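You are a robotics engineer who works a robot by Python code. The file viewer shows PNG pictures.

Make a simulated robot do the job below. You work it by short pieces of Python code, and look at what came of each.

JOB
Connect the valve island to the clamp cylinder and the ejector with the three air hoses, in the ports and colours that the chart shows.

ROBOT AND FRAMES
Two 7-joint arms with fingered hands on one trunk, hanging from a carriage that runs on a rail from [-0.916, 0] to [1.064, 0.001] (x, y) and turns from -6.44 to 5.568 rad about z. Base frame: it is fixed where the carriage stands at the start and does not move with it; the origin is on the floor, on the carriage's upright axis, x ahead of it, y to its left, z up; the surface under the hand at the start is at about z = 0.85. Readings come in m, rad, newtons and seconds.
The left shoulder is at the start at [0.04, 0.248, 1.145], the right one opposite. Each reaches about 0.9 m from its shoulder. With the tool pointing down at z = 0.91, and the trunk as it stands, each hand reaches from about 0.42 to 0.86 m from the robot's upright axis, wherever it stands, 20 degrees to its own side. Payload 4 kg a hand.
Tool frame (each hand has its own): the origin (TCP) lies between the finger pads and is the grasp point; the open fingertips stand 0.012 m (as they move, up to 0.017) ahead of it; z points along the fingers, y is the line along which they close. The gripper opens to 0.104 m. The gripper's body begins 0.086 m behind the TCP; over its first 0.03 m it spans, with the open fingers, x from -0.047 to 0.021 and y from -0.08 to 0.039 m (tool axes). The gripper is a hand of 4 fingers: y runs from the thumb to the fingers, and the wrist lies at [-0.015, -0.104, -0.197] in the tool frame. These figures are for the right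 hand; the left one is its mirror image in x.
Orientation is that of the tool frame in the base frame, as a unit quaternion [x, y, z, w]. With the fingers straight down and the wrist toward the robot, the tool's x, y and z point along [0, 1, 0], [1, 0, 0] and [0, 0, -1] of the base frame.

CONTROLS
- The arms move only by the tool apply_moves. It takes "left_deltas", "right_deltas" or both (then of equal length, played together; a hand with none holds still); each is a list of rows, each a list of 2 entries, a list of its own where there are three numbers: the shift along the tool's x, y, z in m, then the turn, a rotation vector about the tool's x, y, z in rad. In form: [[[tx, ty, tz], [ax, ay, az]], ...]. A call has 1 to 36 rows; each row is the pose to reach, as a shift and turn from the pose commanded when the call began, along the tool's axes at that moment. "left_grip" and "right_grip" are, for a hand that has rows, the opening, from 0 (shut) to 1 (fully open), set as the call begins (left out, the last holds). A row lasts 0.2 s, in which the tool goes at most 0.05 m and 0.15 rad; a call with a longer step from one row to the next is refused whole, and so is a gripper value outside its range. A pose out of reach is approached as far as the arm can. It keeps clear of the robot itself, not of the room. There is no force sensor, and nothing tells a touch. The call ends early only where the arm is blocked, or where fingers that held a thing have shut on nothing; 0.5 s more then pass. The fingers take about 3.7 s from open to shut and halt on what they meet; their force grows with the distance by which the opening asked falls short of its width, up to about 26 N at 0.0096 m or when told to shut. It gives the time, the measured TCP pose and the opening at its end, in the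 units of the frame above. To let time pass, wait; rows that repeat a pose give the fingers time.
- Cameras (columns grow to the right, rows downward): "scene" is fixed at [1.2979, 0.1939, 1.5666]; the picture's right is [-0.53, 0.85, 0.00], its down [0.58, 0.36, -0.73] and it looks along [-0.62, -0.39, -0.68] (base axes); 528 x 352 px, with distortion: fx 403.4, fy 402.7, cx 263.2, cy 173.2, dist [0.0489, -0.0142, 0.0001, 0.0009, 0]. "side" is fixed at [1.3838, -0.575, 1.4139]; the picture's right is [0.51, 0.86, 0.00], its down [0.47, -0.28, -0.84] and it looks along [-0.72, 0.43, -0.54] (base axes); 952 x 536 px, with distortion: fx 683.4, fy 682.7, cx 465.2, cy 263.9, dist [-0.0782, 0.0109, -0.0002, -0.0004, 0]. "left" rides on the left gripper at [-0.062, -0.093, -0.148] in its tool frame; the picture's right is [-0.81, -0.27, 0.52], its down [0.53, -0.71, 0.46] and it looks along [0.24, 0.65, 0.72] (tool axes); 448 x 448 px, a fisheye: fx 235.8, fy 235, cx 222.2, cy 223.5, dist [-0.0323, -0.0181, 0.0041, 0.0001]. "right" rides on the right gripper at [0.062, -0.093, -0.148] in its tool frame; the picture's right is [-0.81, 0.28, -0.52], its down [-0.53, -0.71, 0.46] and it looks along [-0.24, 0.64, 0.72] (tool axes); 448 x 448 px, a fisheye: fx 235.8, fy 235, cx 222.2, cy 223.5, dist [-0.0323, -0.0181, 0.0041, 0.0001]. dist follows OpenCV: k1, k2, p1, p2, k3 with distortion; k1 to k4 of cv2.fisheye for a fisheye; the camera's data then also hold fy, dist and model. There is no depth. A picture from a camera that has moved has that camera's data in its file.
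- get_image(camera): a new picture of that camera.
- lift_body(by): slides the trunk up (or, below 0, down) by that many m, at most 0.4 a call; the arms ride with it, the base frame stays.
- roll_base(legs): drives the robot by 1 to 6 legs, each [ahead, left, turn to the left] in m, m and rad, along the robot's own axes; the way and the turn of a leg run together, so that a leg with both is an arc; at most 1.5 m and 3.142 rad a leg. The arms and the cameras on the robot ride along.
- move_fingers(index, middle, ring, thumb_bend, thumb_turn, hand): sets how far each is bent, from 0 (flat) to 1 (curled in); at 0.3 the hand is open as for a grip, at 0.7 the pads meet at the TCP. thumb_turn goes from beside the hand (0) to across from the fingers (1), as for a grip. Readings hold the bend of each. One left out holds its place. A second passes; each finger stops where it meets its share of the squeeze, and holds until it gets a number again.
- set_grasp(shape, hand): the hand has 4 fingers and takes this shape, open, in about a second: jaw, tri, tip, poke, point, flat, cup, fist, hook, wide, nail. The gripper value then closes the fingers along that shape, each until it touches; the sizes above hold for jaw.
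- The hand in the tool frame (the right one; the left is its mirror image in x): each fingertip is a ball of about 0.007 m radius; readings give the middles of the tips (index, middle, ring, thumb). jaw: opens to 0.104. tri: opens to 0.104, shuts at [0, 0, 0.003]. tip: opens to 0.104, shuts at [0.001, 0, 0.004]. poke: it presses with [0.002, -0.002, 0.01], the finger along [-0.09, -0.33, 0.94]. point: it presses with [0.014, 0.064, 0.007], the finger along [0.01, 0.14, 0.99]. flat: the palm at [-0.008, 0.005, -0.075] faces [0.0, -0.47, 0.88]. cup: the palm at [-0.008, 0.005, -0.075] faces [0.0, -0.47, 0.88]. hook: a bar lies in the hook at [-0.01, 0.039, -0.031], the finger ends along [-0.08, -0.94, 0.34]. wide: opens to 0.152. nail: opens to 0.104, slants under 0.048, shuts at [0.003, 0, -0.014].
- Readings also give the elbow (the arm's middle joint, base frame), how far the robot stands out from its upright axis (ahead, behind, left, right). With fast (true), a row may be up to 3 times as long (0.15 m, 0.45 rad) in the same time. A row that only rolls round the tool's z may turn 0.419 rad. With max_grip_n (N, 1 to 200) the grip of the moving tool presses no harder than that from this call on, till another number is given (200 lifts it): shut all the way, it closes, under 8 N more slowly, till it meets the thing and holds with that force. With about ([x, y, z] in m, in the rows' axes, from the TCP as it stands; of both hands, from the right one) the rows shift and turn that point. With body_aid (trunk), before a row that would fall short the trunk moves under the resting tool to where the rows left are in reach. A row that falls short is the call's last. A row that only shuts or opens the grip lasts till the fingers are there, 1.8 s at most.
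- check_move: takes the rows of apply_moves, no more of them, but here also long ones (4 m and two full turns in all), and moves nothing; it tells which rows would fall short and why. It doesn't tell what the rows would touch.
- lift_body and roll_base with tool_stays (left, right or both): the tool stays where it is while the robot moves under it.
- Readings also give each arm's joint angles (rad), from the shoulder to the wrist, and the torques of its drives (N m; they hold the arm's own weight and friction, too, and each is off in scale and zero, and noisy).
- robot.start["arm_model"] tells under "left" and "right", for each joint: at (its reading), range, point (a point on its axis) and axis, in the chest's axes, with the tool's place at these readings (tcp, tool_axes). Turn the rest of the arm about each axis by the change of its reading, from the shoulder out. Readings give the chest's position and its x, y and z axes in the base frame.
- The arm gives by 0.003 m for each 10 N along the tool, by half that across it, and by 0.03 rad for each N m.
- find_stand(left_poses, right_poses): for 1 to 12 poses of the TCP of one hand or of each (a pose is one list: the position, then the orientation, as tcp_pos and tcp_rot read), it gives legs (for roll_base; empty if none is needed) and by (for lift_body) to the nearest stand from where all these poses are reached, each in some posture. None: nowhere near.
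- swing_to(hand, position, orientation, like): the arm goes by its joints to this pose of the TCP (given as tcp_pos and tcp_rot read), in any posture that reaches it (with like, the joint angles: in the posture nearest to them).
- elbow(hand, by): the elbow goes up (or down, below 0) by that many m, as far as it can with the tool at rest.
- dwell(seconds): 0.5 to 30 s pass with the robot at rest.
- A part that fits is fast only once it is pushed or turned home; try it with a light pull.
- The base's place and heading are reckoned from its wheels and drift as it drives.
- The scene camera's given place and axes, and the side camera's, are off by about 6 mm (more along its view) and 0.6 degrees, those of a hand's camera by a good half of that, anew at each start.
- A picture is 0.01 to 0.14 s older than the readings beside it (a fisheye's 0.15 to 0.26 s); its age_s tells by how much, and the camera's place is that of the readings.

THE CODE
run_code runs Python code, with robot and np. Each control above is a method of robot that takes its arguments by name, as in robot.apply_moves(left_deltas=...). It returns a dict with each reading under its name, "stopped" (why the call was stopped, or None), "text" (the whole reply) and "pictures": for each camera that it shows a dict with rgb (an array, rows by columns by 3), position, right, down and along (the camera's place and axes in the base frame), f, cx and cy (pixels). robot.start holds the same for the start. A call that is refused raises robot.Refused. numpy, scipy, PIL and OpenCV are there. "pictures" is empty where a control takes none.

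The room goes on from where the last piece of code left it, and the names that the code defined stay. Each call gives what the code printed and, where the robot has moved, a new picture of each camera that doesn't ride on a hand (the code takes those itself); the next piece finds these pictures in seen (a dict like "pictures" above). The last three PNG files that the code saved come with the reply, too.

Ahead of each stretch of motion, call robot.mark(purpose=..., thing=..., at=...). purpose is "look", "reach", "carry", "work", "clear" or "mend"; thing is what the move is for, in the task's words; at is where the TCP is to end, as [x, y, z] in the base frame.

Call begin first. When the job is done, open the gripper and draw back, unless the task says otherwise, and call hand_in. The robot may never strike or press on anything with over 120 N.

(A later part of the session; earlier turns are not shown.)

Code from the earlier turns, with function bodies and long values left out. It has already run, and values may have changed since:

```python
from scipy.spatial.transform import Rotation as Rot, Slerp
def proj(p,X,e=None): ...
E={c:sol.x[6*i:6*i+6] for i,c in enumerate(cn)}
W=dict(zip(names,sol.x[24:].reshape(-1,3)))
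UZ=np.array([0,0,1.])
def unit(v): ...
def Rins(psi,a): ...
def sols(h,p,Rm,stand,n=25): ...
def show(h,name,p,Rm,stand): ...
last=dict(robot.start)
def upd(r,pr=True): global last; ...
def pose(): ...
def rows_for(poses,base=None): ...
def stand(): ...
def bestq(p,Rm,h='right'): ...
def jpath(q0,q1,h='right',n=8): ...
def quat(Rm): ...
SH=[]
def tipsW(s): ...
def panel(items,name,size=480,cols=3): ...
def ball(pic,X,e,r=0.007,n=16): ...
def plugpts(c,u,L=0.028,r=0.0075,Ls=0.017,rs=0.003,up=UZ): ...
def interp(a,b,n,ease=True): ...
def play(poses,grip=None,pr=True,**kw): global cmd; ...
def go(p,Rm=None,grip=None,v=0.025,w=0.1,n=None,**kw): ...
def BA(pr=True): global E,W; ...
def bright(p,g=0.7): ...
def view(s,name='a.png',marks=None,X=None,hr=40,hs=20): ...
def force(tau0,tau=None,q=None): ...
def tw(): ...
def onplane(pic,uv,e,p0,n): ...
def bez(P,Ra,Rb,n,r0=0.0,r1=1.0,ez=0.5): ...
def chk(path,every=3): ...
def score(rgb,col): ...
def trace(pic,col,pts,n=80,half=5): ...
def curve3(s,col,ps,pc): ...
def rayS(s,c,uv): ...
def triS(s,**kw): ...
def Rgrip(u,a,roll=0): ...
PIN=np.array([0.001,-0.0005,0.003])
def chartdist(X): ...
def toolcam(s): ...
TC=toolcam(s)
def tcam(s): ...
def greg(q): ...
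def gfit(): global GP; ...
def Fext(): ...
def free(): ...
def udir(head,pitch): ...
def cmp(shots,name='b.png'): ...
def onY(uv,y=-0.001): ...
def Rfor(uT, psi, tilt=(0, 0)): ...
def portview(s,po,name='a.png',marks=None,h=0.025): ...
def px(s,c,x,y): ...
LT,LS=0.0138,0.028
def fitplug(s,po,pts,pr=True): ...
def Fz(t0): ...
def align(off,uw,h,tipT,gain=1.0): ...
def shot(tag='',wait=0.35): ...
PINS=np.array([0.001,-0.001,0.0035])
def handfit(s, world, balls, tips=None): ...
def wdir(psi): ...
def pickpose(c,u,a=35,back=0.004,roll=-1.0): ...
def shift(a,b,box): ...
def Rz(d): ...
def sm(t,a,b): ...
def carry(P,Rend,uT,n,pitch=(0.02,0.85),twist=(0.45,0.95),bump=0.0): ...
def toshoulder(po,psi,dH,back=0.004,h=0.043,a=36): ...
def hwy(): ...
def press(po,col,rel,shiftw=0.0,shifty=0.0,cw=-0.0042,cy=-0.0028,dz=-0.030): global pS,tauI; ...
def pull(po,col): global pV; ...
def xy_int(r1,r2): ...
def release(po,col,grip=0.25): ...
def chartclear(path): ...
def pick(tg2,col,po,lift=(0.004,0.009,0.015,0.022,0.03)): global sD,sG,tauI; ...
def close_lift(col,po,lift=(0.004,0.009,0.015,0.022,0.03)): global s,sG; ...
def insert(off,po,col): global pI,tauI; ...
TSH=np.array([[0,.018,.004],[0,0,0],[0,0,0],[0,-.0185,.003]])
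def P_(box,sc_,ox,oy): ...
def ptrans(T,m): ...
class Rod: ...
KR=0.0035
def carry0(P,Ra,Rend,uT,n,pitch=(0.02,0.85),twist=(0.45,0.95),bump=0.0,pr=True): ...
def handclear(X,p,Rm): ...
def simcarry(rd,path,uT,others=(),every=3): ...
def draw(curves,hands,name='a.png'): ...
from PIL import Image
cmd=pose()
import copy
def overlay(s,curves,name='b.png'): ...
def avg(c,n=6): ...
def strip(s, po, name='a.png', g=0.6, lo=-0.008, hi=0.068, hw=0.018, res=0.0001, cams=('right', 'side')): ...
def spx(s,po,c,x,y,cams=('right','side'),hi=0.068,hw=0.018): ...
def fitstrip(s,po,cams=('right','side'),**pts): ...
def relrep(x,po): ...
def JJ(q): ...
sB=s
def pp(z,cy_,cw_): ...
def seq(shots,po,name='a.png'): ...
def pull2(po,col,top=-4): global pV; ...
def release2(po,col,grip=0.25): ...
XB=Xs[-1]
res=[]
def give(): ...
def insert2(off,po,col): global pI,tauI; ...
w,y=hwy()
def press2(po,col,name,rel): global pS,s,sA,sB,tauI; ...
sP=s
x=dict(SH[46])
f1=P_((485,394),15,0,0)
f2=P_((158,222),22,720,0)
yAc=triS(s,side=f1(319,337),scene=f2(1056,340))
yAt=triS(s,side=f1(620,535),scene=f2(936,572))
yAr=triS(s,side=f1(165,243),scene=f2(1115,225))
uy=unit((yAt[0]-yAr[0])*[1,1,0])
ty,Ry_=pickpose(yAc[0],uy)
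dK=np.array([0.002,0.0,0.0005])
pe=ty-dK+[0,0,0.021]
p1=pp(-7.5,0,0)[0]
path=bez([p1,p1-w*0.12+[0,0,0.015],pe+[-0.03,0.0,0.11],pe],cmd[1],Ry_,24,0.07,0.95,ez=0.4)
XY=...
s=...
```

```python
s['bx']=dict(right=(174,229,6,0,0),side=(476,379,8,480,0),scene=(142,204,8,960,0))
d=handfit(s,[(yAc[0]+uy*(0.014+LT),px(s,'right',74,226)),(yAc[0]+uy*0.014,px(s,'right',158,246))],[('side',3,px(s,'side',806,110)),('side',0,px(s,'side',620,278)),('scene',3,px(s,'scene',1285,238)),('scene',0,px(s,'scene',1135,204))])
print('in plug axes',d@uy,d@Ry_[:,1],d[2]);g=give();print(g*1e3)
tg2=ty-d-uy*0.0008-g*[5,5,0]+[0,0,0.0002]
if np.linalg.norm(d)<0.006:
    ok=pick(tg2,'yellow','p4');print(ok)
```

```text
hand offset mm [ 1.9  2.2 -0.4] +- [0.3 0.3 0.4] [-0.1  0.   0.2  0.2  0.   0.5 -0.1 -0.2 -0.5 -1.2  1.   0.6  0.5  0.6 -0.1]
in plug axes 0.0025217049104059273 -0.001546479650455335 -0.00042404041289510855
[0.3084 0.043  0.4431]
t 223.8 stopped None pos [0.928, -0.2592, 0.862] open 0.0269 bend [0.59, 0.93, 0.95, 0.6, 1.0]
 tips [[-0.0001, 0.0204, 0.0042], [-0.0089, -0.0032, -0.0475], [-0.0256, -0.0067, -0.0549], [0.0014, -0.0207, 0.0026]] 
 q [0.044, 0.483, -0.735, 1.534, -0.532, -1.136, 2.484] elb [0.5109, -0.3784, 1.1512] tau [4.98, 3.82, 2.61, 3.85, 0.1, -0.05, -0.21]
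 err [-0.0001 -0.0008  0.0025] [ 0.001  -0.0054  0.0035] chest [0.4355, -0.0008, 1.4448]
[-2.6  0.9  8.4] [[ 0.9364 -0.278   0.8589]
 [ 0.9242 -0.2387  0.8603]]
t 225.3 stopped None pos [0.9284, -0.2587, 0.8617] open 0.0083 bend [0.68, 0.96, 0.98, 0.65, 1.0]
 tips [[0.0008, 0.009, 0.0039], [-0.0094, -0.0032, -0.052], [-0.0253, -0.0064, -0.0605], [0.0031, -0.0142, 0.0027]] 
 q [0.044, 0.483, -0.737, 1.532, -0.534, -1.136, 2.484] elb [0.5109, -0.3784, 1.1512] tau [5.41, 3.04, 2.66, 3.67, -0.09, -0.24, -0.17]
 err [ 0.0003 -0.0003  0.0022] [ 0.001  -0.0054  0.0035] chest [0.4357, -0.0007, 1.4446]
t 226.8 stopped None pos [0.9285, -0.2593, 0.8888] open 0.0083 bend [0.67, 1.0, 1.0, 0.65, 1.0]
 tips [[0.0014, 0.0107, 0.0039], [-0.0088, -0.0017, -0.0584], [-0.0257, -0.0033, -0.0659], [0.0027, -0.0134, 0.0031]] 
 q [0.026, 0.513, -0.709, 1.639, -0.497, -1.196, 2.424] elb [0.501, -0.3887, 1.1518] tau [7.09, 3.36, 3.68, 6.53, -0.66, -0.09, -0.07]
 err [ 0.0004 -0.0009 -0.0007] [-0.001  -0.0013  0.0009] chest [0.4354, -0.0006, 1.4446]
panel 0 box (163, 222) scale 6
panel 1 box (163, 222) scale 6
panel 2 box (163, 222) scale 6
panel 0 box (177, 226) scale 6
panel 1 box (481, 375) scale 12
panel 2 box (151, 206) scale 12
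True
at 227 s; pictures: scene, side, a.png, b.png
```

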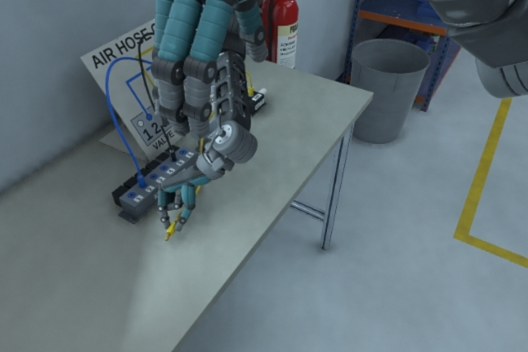

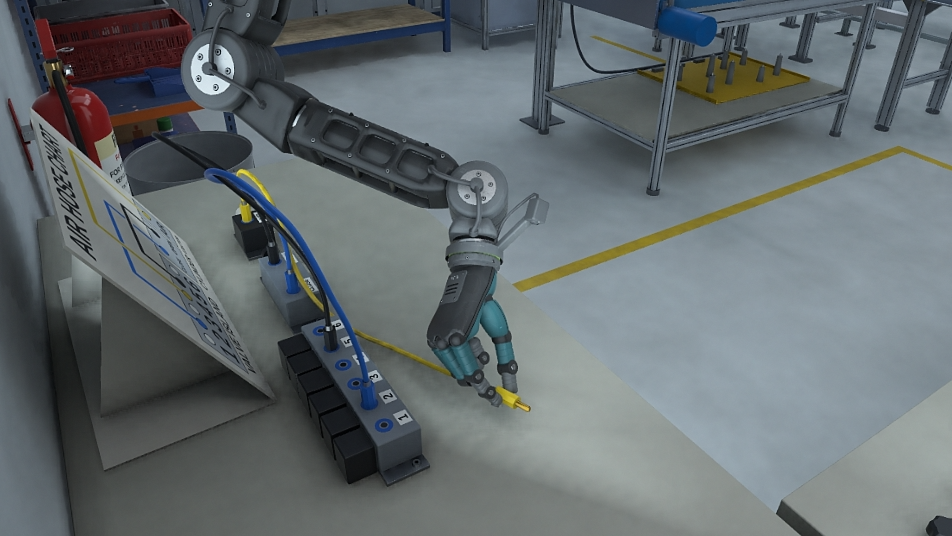

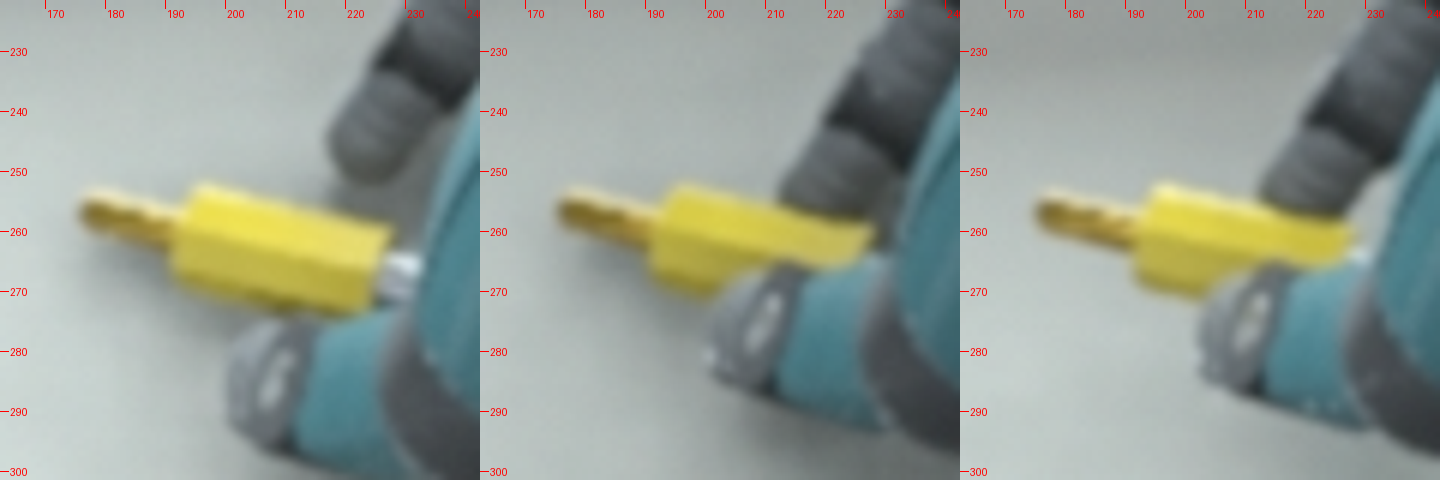

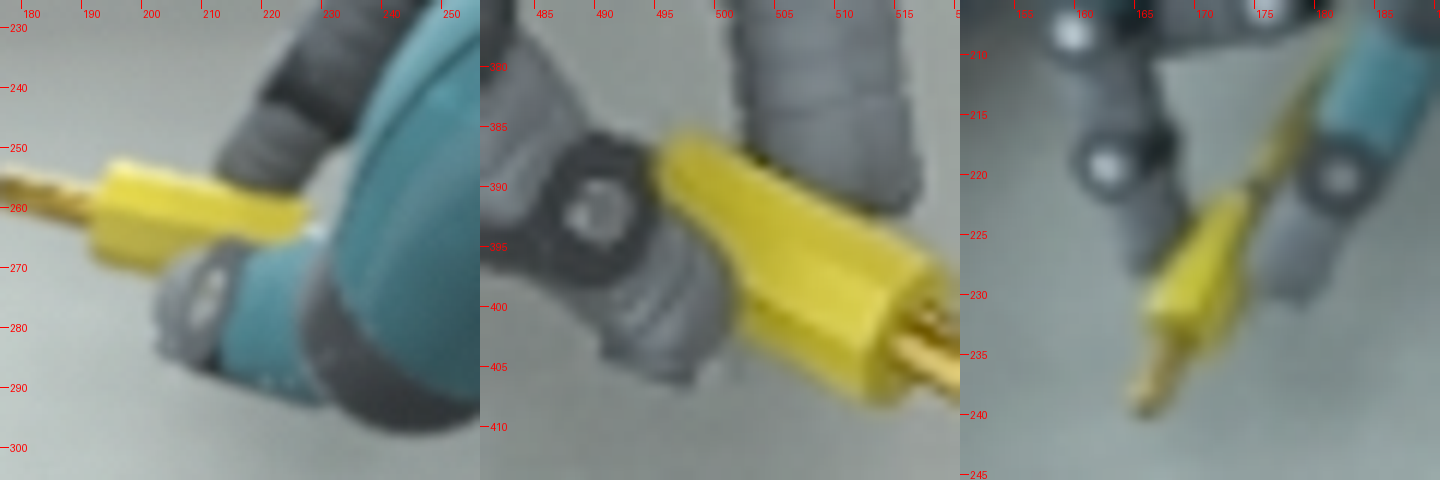

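```python
x0=W['air']+[0,0,0.033]
uTy=unit([np.cos(np.radians(34)),0.01,np.sin(np.radians(34))]);tipT=PIN+uTy*(0.005+0.014+LT)+[0,-0.001,0.0005];print(tipT,proj(TC,tipT,E['right']))
pts=np.r_[XY[:-1],[cmd[0]+cmd[1]@(PIN-uTy*0.014)]]
rd0=Rod(x0,pts,k=KR);X0=simcarry(rd0,[cmd],uTy,every=1)[-1];XK=res[0][1][-1]
def segd(X,a,b):
    t=np.clip((X-a)@(b-a)/((b-a)@(b-a)),0,1);return np.linalg.norm(X-a-t[:,None]*(b-a),axis=1).min()
e0=np.array(last['right_elbow']);e1=np.array([0.53,-0.48,1.222]);res2=[]
for psi,bump,P1,P2,tws,pit in ((95,0,[-0.01,-0.01,0.09],[0.03,0.05,0.10],(0.25,0.92),(0.02,0.85)),(95,0,[-0.01,-0.01,0.09],[0.03,0.05,0.10],(0.0,0.8),(0.05,0.9)),(85,0,[-0.01,-0.01,0.08],[0.03,0.05,0.08],(0.0,0.85),(0.05,0.9))):
    R2=Rfor(uTy,psi);tgt=W['p4']+[0,0,0.014]-R2@tipT-[0.0012,0.0003,0.0]
    path=carry([cmd[0],cmd[0]+P1,tgt+P2,tgt],R2,uTy,27,pitch=pit,twist=tws,bump=bump)
    rd=copy.deepcopy(rd0);print(psi,bump);Xs_=simcarry(rd,path,uTy,others=[XB,XK],every=3);res2.append((path,Xs_))
    print('forearm axis',[float(round(segd(X,e0+(e1-e0)*min(1,(i+1)/22),p+Rm@[-.015,-.104,-.197]),3)) for i,(X,(p,Rm)) in list(enumerate(zip(Xs_,path)))[2::3]])
path,Xs_=res2[1]
draw([(X,'orange',1) for X in Xs_[::3]]+[(XB,'blue',3),(XK,'black',3),(Xs_[-1],'orange',3),(np.array([e1,path[-1][0]+path[-1][1]@[-.015,-.104,-.197]]),'green',5)],[path[-1]])
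```

```text
[ 0.0282 -0.0012  0.0218] [[178.6248 255.9798]]
0 [ 0.928 -0.258  0.89 ] apex [ 0.505 -0.394  1.012] piv -4 lat 2 tw -0.7 clr 0.018/4 []
twist 67.48466715544191
95 0
2 [ 0.925 -0.261  0.908] apex [ 0.517 -0.408  1.019] piv -5 lat 3 tw -0.9 clr 0.018/4 ['0.065/3', '0.117/3']
5 [ 0.918 -0.268  0.933] apex [ 0.523 -0.421  1.038] piv -4 lat 4 tw -0.9 clr 0.018/4 ['0.063/3', '0.117/3']
8 [ 0.904 -0.28   0.959] apex [ 0.565 -0.432  1.062] piv -4 lat 3 tw -0.7 clr 0.017/4 ['0.057/3', '0.116/3']
11 [ 0.886 -0.298  0.981] apex [ 0.613 -0.439  1.083] piv -5 lat 2 tw -0.7 clr 0.018/4 ['0.052/3', '0.113/4']
14 [ 0.865 -0.319  0.995] apex [ 0.661 -0.439  1.106] piv -6 lat -0 tw -0.9 clr 0.019/4 ['0.049/3', '0.100/4']
17 [ 0.844 -0.341  0.995] apex [ 0.672 -0.433  1.127] piv -6 lat -3 tw -1.4 clr 0.019/4 ['0.045/3', '0.084/4']
20 [ 0.827 -0.361  0.984] apex [ 0.664 -0.414  1.141] piv -4 lat -5 tw -1.9 clr 0.017/4 ['0.045/3', '0.066/4']
23 [ 0.815 -0.377  0.966] apex [ 0.641 -0.396  1.141] piv -2 lat -5 tw -2.4 clr 0.015/4 ['0.046/3', '0.048/4']
26 [ 0.808 -0.388  0.947] apex [ 0.623 -0.398  1.135] piv -1 lat -4 tw -2.5 clr 0.015/4 ['0.042/3', '0.036/4']
forearm axis [0.137, 0.131, 0.119, 0.111, 0.103, 0.086, 0.059, 0.037, 0.033]
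twist 67.48466715544191
95 0
2 [ 0.925 -0.261  0.908] apex [ 0.501 -0.408  1.015] piv -5 lat 2 tw -1.0 clr 0.018/4 ['0.060/3', '0.114/2']
5 [ 0.918 -0.268  0.933] apex [ 0.513 -0.424  1.023] piv -5 lat 2 tw -1.1 clr 0.018/4 ['0.054/3', '0.111/2']
8 [ 0.904 -0.28   0.959] apex [ 0.522 -0.438  1.034] piv -6 lat 1 tw -1.1 clr 0.019/4 ['0.051/3', '0.110/1']
11 [ 0.886 -0.298  0.981] apex [ 0.569 -0.458  1.051] piv -7 lat -0 tw -1.1 clr 0.019/4 ['0.051/3', '0.110/4']
14 [ 0.865 -0.319  0.995] apex [ 0.692 -0.464  1.08 ] piv -7 lat -2 tw -1.3 clr 0.020/4 ['0.051/3', '0.097/4']
17 [ 0.844 -0.341  0.995] apex [ 0.698 -0.455  1.111] piv -7 lat -4 tw -1.7 clr 0.019/4 ['0.049/3', '0.080/4']
20 [ 0.827 -0.361  0.984] apex [ 0.667 -0.438  1.133] piv -4 lat -5 tw -2.1 clr 0.018/4 ['0.049/3', '0.062/4']
23 [ 0.815 -0.377  0.966] apex [ 0.642 -0.402  1.141] piv -2 lat -5 tw -2.4 clr 0.015/4 ['0.047/3', '0.048/4']
26 [ 0.808 -0.388  0.947] apex [ 0.623 -0.398  1.135] piv -1 lat -4 tw -2.5 clr 0.015/4 ['0.042/3', '0.036/4']
forearm axis [0.141, 0.146, 0.146, 0.142, 0.132, 0.111, 0.079, 0.041, 0.033]
twist 77.4846671554419
85 0
2 [ 0.925 -0.261  0.906] apex [ 0.501 -0.407  1.015] piv -4 lat 2 tw -1.0 clr 0.018/4 ['0.060/3', '0.113/2']
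5 [ 0.918 -0.268  0.928] apex [ 0.514 -0.424  1.022] piv -5 lat 2 tw -1.1 clr 0.018/4 ['0.054/3', '0.109/1']
8 [ 0.904 -0.28   0.951] apex [ 0.524 -0.437  1.032] piv -6 lat 1 tw -1.2 clr 0.019/4 ['0.051/3', '0.107/1']
11 [ 0.886 -0.298  0.971] apex [ 0.571 -0.458  1.046] piv -7 lat -1 tw -1.2 clr 0.020/4 ['0.051/3', '0.109/1']
14 [ 0.864 -0.319  0.983] apex [ 0.676 -0.468  1.071] piv -7 lat -3 tw -1.4 clr 0.020/4 ['0.050/3', '0.097/4']
17 [ 0.844 -0.341  0.985] apex [ 0.683 -0.461  1.103] piv -6 lat -5 tw -1.8 clr 0.019/4 ['0.050/4', '0.080/4']
20 [ 0.826 -0.361  0.976] apex [ 0.651 -0.441  1.127] piv -4 lat -5 tw -2.3 clr 0.017/4 ['0.053/3', '0.060/4']
23 [ 0.814 -0.377  0.962] apex [ 0.643 -0.403  1.138] piv -1 lat -5 tw -2.7 clr 0.015/4 ['0.055/3', '0.045/4']
26 [ 0.807 -0.387  0.947] apex [ 0.623 -0.399  1.135] piv -0 lat -4 tw -2.8 clr 0.014/4 ['0.052/3', '0.033/4']
forearm axis [0.14, 0.147, 0.148, 0.145, 0.136, 0.115, 0.08, 0.039, 0.031]
at 227 s; pictures: a.png
```

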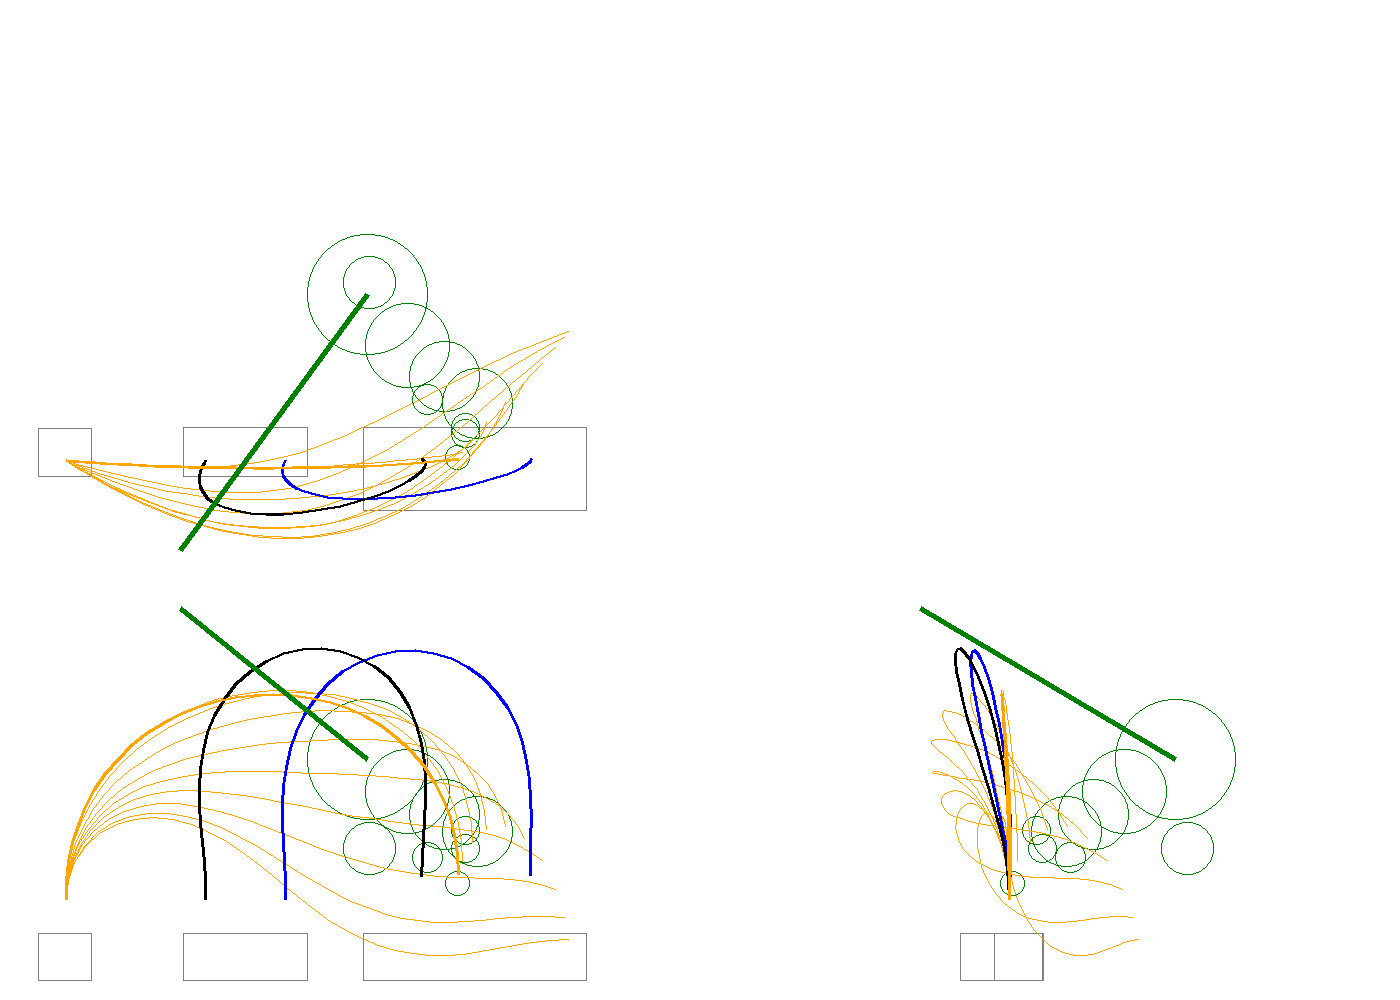

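```python
uTy=unit([np.cos(np.radians(33.5)),0.03,np.sin(np.radians(33.5))]);tipT=PIN+uTy*(0.005+0.014+LT)+[0,-0.001,0.0005]
psi=95;R2=Rfor(uTy,psi);tgt=W['p4']+[0,0,0.014]-R2@tipT-[0.0012,0.0005,0.0]
path=carry([cmd[0],cmd[0]+[-0.01,-0.005,0.09],tgt+[0.025,0.06,0.10],tgt],R2,uTy,28,pitch=(0.02,0.82),twist=(0.25,0.92),bump=-4)
robot.mark(purpose='carry',thing='yellow hose plug to port 4 of the valve island',at=tgt.round(3).tolist())
sL=s
if chk(path,0):
    play(path,grip=0.0);free()
    s=shot('hover');strip(s,'p4');cmp([sL,s],'b.png')
```

```text
twist 69.4074902182488
max step 0.010916560735777793 0.12131517688148434
every row is in reach
t 233.0 stopped None pos [0.8076, -0.3883, 0.9459] open 0.0083 bend [0.67, 1.0, 1.0, 0.65, 1.0]
 tips [[0.0011, 0.0096, 0.0036], [-0.0088, -0.0017, -0.0584], [-0.0257, -0.0033, -0.0659], [0.0027, -0.0134, 0.0031]] 
 q [0.351, 0.918, -1.299, 1.887, -0.333, -1.712, 0.935] elb [0.5563, -0.4884, 1.2402] tau [7.59, 6.36, 4.58, 4.72, -0.7, -0.51, 0.07]
 err [-0.0001 -0.0005 -0.001 ] [-0.003   0.0022 -0.0044] chest [0.4355, -0.0007, 1.4447]
panel 0 box (163, 222) scale 6
panel 1 box (163, 222) scale 6
at 233 s; pictures: scene, side, a.png, b.png
```

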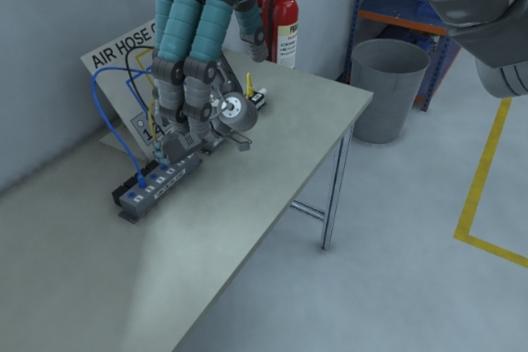

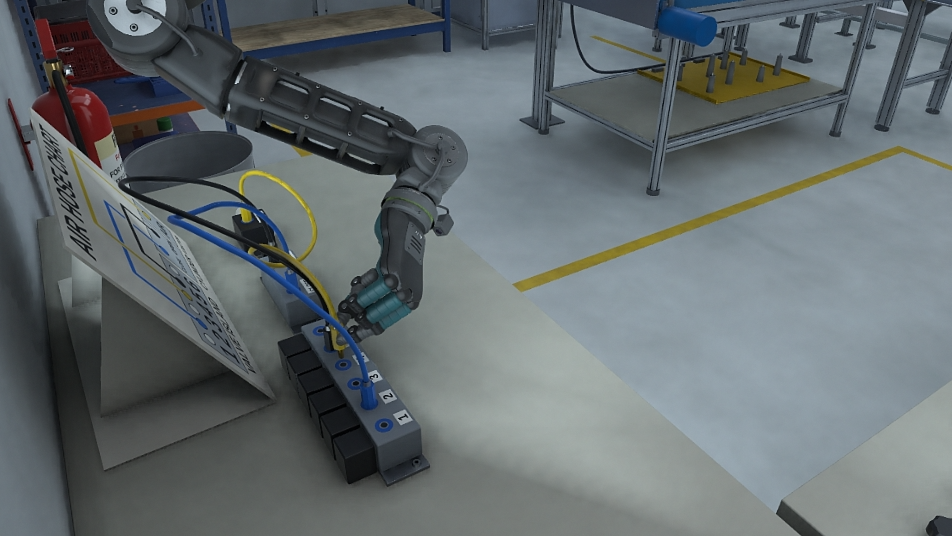

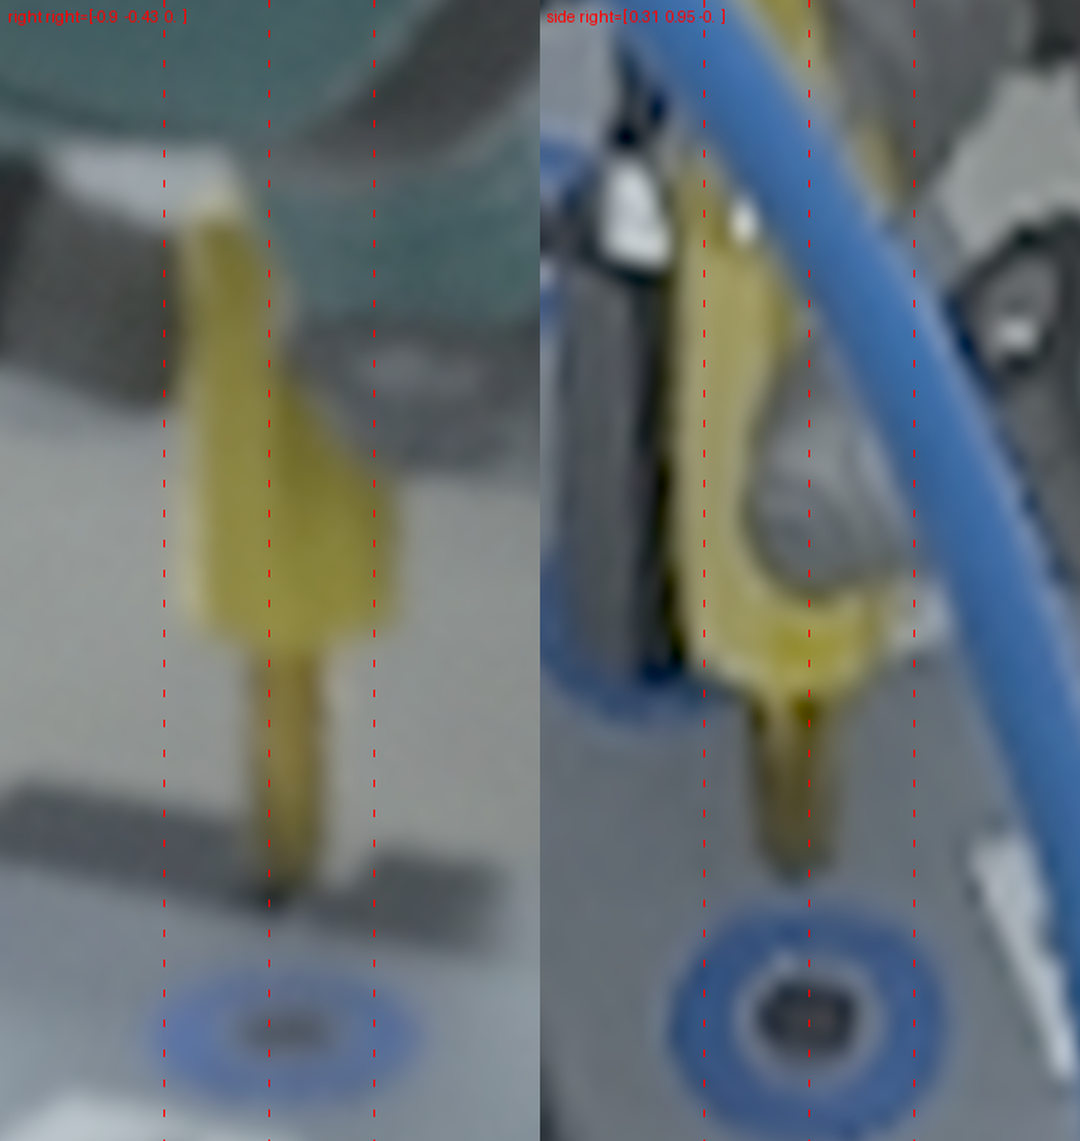

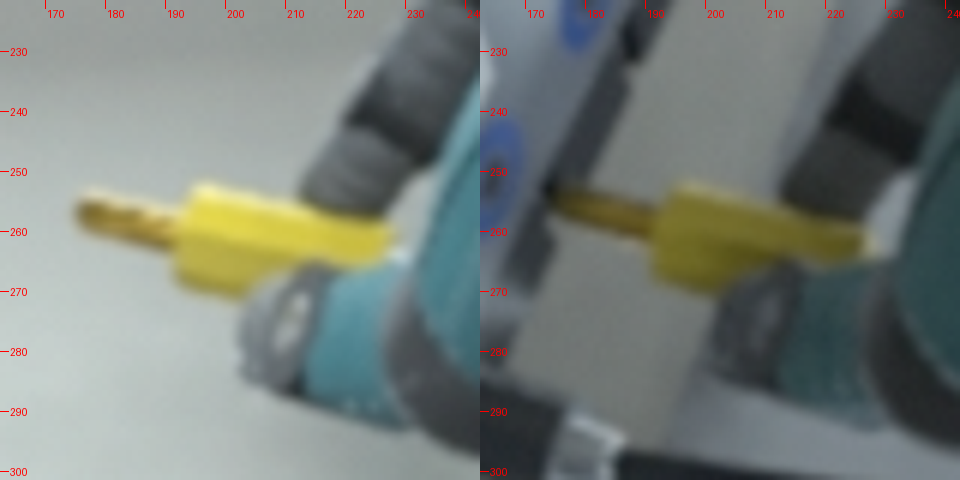

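```python
off,uw=fitstrip(s,'p4',right=dict(port=(284,1033),tip=(288,858),front=(290,630),rear=(284,222)),side=dict(port=(808,1020),tip=(796,835),front=(785,612),rear=(776,205)))
s2=shot('look',0.0)
panel([(bright(s['side'],0.7),(255,260),120),(bright(s2['side'],0.7),(255,260),120)],'a.png',size=720,cols=2)
Image.fromarray(np.concatenate([bright(s2['right'],0.7)['rgb'] if isinstance(bright(s2['right'],0.7),dict) else bright(s2['right'],0.7),s2['left']['rgb']],1)).resize((1792,896),Image.LANCZOS).save('b.png')
```

```text
tip ball offset mm [-0.18 -0.76 12.43] +- [0.27 0.27 0.27] lean deg [-1.5  2.3] +- [0.6 0.6] res [ 1.9 -0.8 -0.4  0.1  0.9 -0.7  0.1 -0.1 -2.1 -1.1 -1.4 -0.1 -0.1  0.2]
panel 0 box (135, 140) scale 3
panel 1 box (135, 140) scale 3
at 233 s; pictures: a.png, b.png
```

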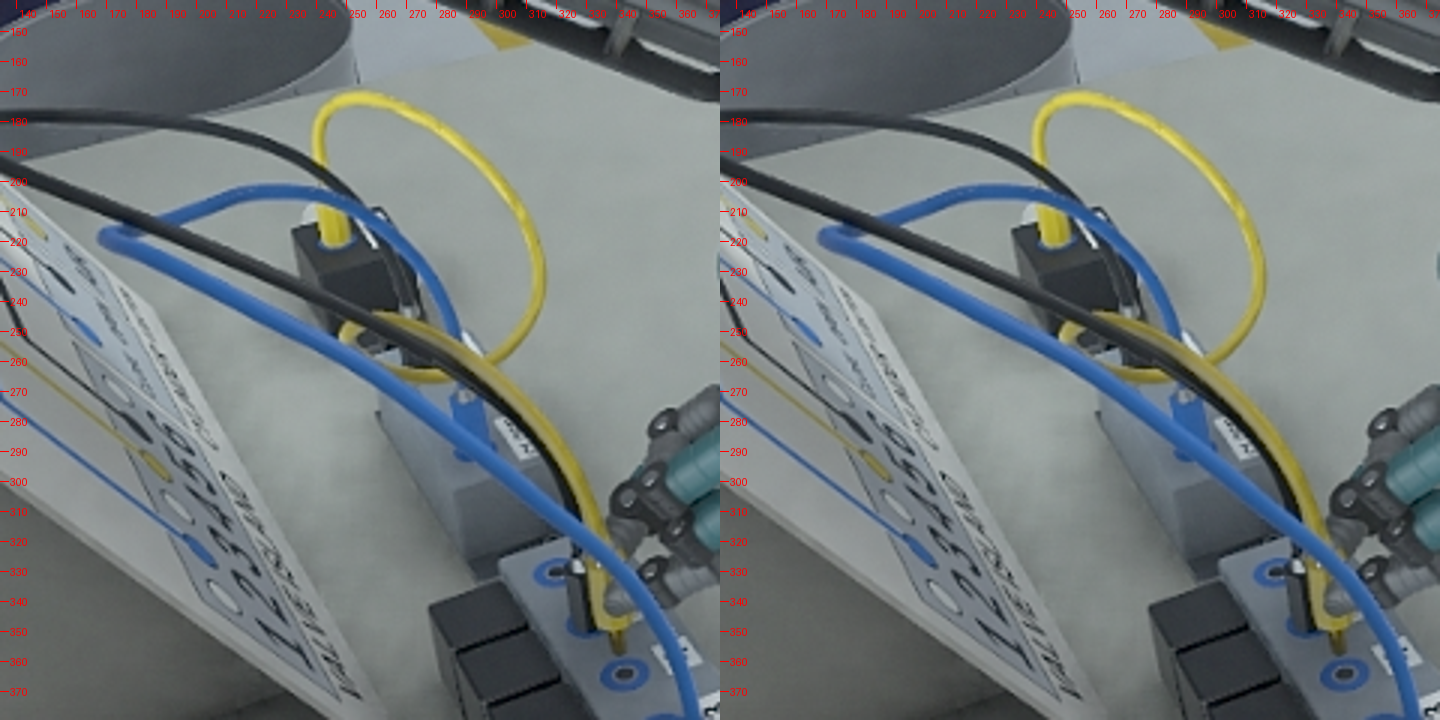

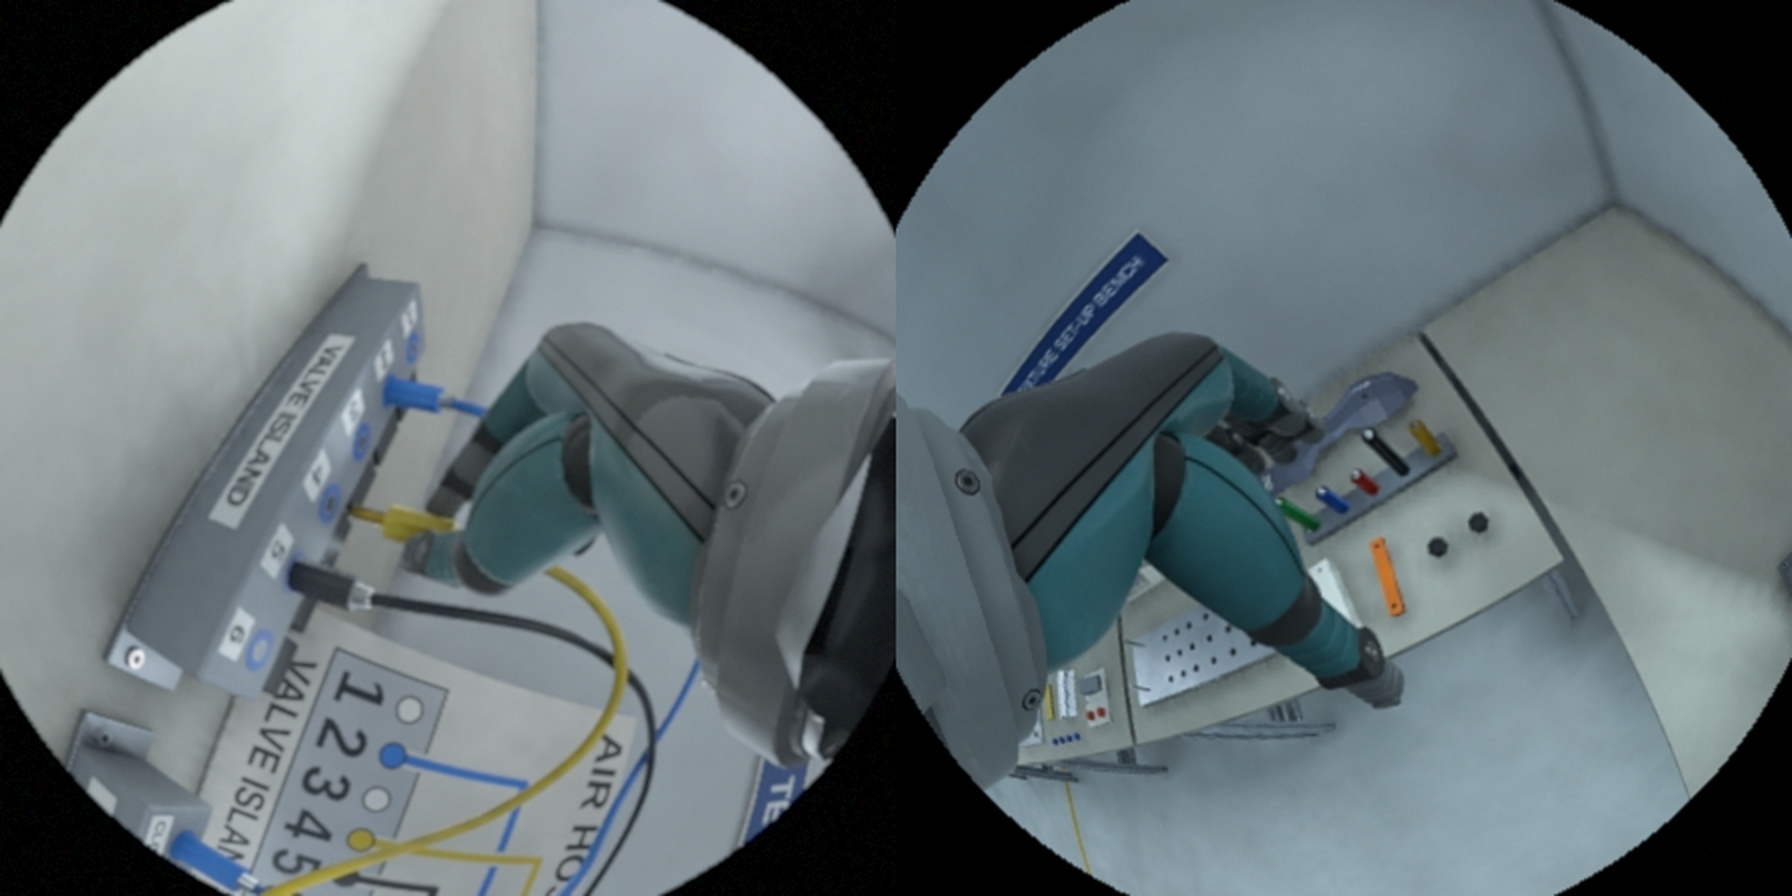

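```python
pn,Rn=align(off,uw,0.007,tipT,0.8)
go(pn,Rn,n=4);shp=s['shn'];s=shot('al');s['sh']=shp;strip(s,'p4')
```

```text
t 234.0 stopped None pos [0.8066, -0.386, 0.9406] open 0.0083 bend [0.67, 1.0, 1.0, 0.65, 1.0]
 tips [[0.0011, 0.0096, 0.0036], [-0.0088, -0.0017, -0.0584], [-0.0257, -0.0033, -0.0659], [0.0027, -0.0134, 0.0031]] 
 q [0.346, 0.892, -1.312, 1.852, -0.375, -1.73, 0.946] elb [0.5572, -0.4818, 1.2327] tau [7.45, 5.99, 4.31, 4.51, -0.76, -0.48, 0.14]
 err [-0.0006 -0.0001 -0.0008] [ 0.0026  0.0017 -0.0034] chest [0.4355, -0.0008, 1.4447]
at 234 s; pictures: scene, side, a.png
```

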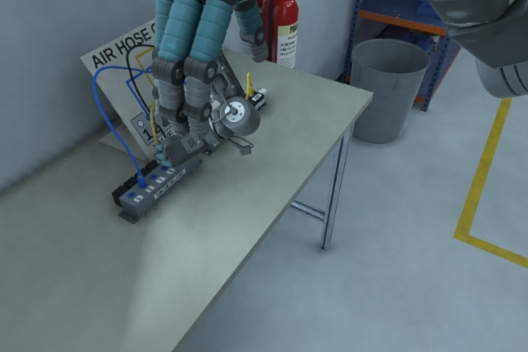

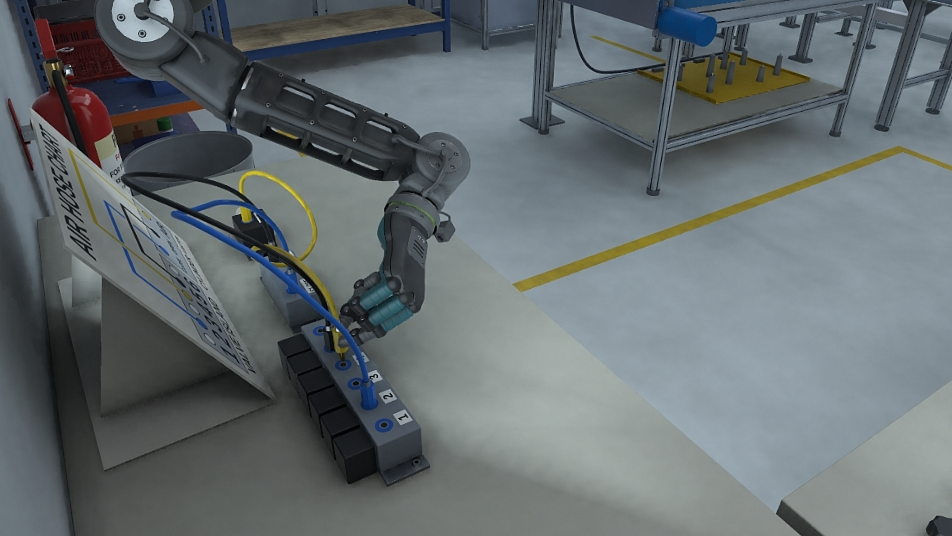

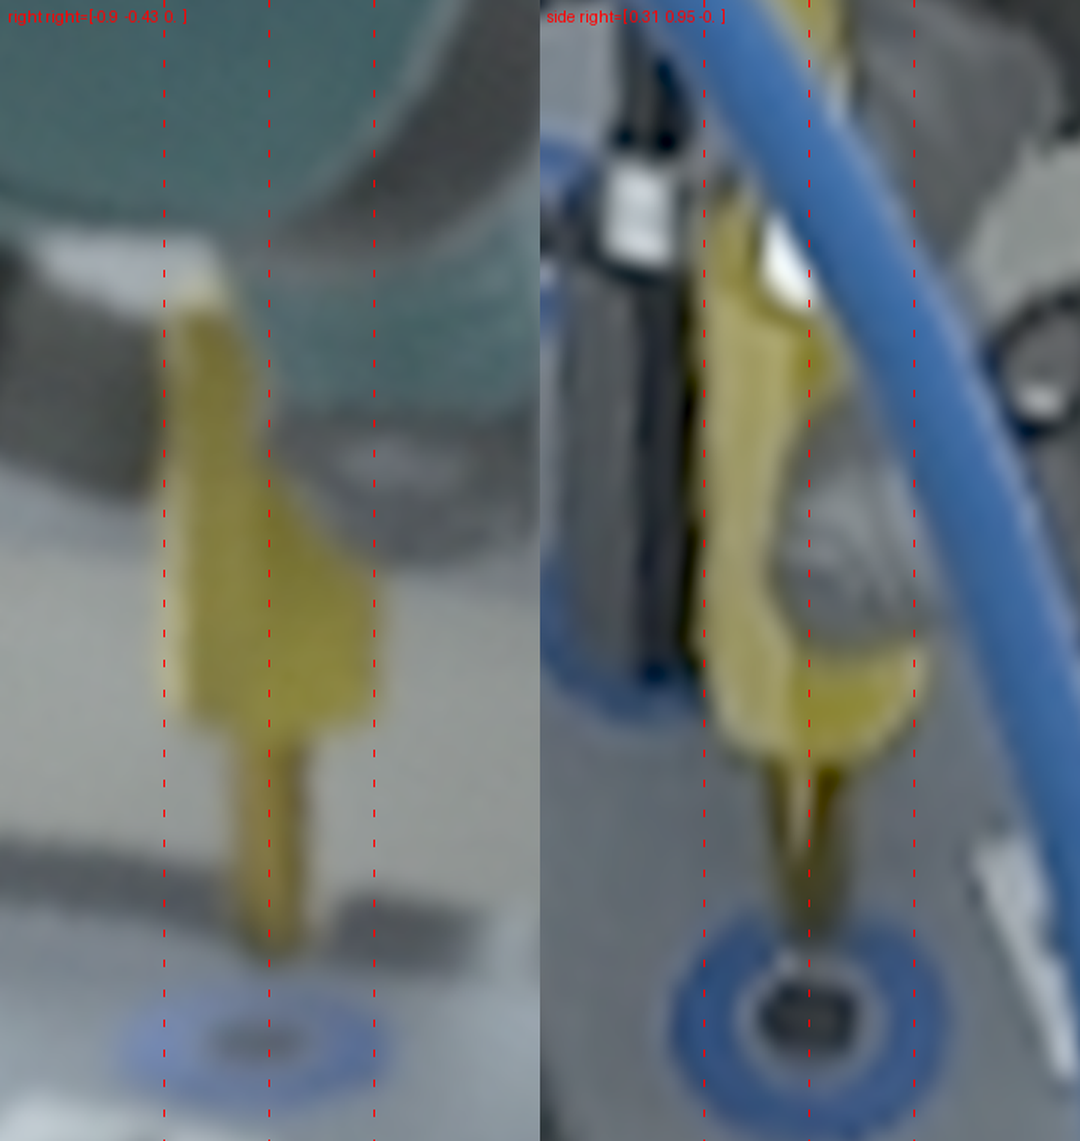

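```python
off,uw=fitstrip(s,'p4',right=dict(port=(258,1044),tip=(271,928),front=(270,716),rear=(263,310)),side=dict(port=(808,1020),tip=(813,908),front=(811,672),rear=(805,268)))
insert2(off*[1.2,1.2,1],'port 4','yellow')
shp=s['shn'];s=shot('ins');s['sh']=shp;strip(s,'p4');relrep(s,'p4')
```

```text
tip ball offset mm [-1.18  0.61  7.78] +- [0.28 0.27 0.27] lean deg [-1.   0.8] +- [0.7 0.6] res [-0.5  0.3 -0.7  0.5  1.1 -0.4  1.9  0.3 -1.1  0.3 -0.2 -0.3 -0.1  0.1]
t 235.7 stopped None pos [0.809, -0.3864, 0.9216] open 0.0073 bend [0.67, 1.0, 1.0, 0.66, 1.0]
 tips [[0.0011, 0.0096, 0.0036], [-0.0088, -0.0017, -0.0584], [-0.0257, -0.0033, -0.0659], [0.0003, -0.0127, 0.0036]] 
 q [0.353, 0.857, -1.342, 1.78, -0.384, -1.709, 0.981] elb [0.56, -0.4755, 1.2255] tau [4.46, 4.93, 2.44, 3.36, 0.62, 0.45, 0.18]
 err [ 0.0024 -0.0004  0.0025] [-0.0008 -0.0052 -0.0043] chest [0.4359, -0.0009, 1.4444]
[0.5 0.4 8.6]
tcp [-3.3  1.6 24.3] idx [-0.8 11.2 21.4] th [ -0.4 -11.1  22.1]
at 236 s; pictures: scene, side, a.png
```

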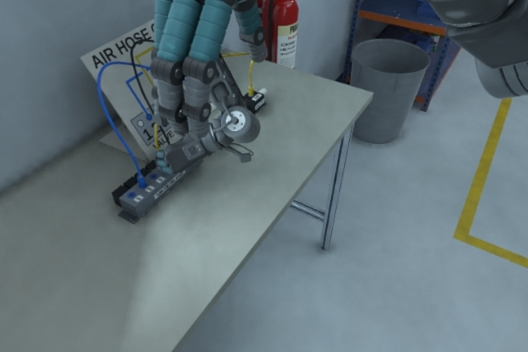

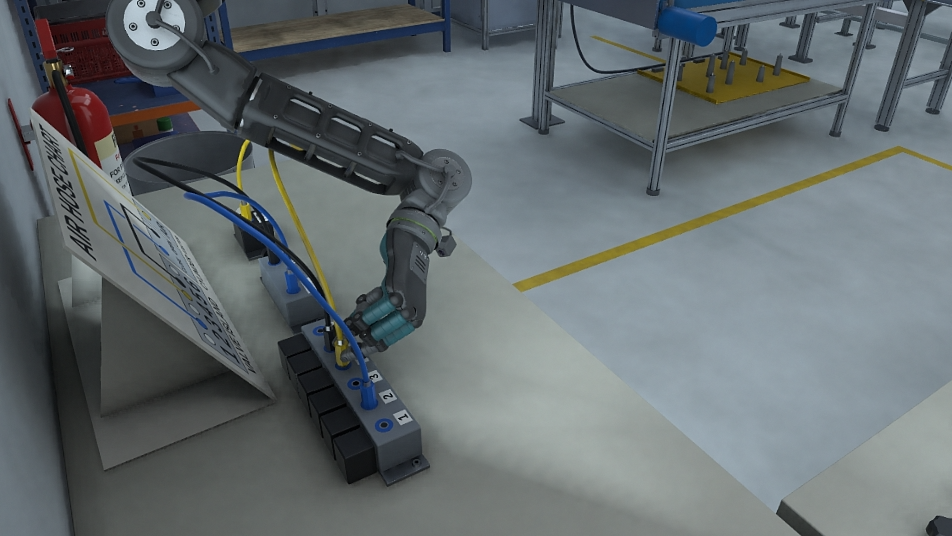

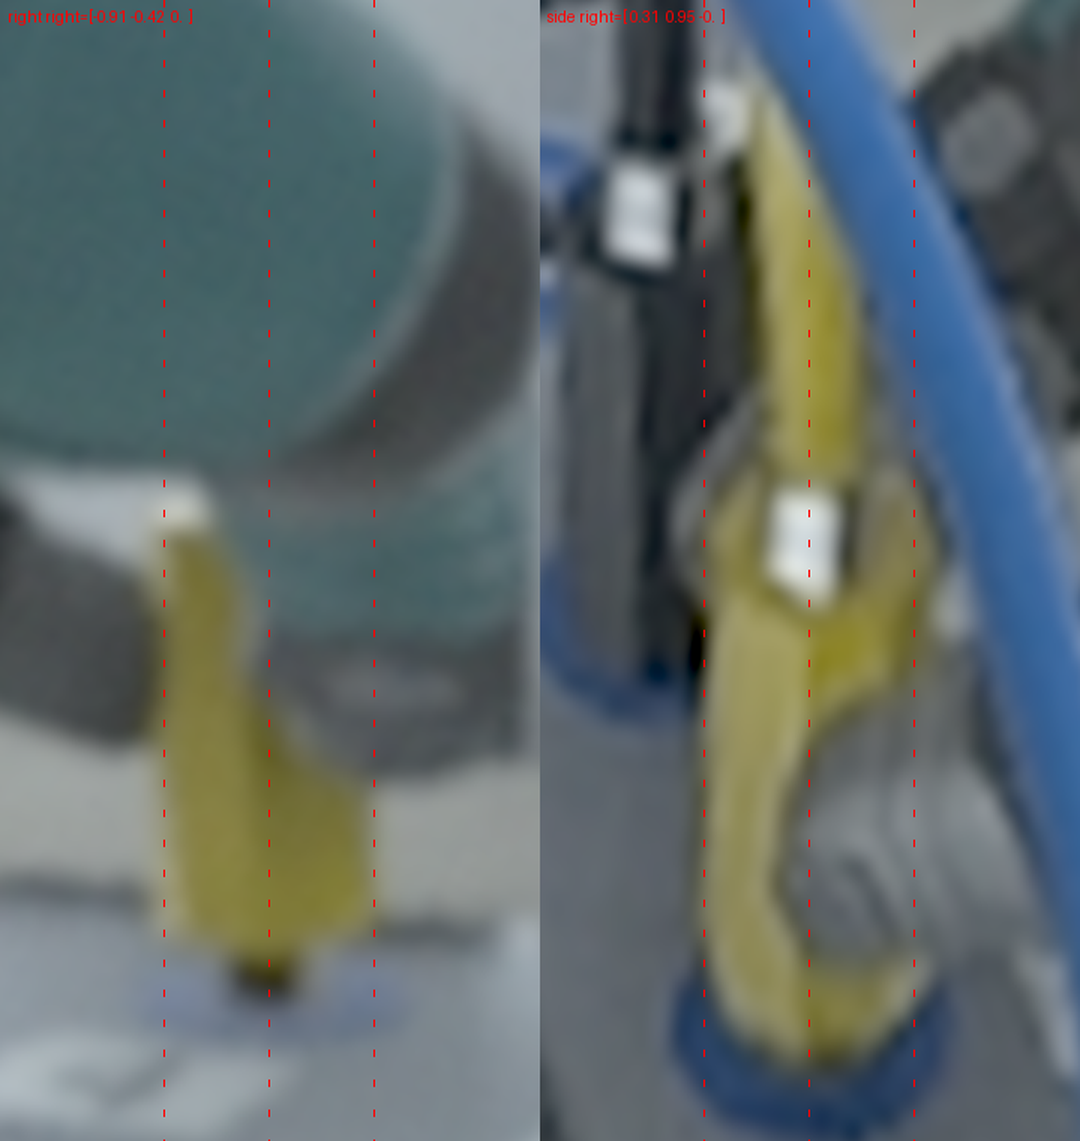

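```python
dH=np.array([0.0005,0.0003,-0.0003])
uS=unit([np.cos(np.radians(36)),-0.07,np.sin(np.radians(36))]);RS=Rfor(uS,95)
pq=W['p4']-dH+[0,0,0.0422]-RS@PINS;p1=cmd[0]+[0.0012,0,0.004]
path=[(p1,cmd[1])]*2+interp((p1,cmd[1]),(pq,RS),5)
assert chk(path,0)
play(path,grip=0.19);free()
s=shot('sh');portview(s,'p4',h=0.03,marks=np.r_[[W['p4']],cmd[0]+dH+TSH[[0,3]]@cmd[1].T]);relrep(s,'p4');w,y=hwy();g=give()*1e3;print(g@w,g@y,g[2])
```

```text
max step 0.0050269376479122815 0.032197023440156985
every row is in reach
t 239.6 stopped None pos [0.807, -0.3875, 0.9426] open 0.0201 bend [0.62, 0.93, 0.95, 0.63, 1.0]
 tips [[0.0001, 0.0167, 0.004], [-0.0081, -0.0041, -0.0469], [-0.0248, -0.0073, -0.0545], [-0.0005, -0.0185, 0.0029]] 
 q [0.332, 0.902, -1.29, 1.866, -0.37, -1.74, 1.056] elb [0.5524, -0.4857, 1.2357] tau [7.89, 6.85, 4.56, 4.59, -0.82, -0.4, 0.06]
 err [-0.0008  0.0003 -0.0002] [-0.0014  0.0017 -0.0022] chest [0.4354, -0.0006, 1.4443]
panel 0 box (158, 217) scale 8
panel 1 box (316, 320) scale 15
panel 2 box (146, 143) scale 24
tcp [-2.  -0.4 45.3] idx [ 2.  16.3 44. ] th [ -0.3 -18.9  42.7]
0.03147186368729938 0.2075786444021745 0.290046578576479
at 240 s; pictures: scene, side, a.png
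```

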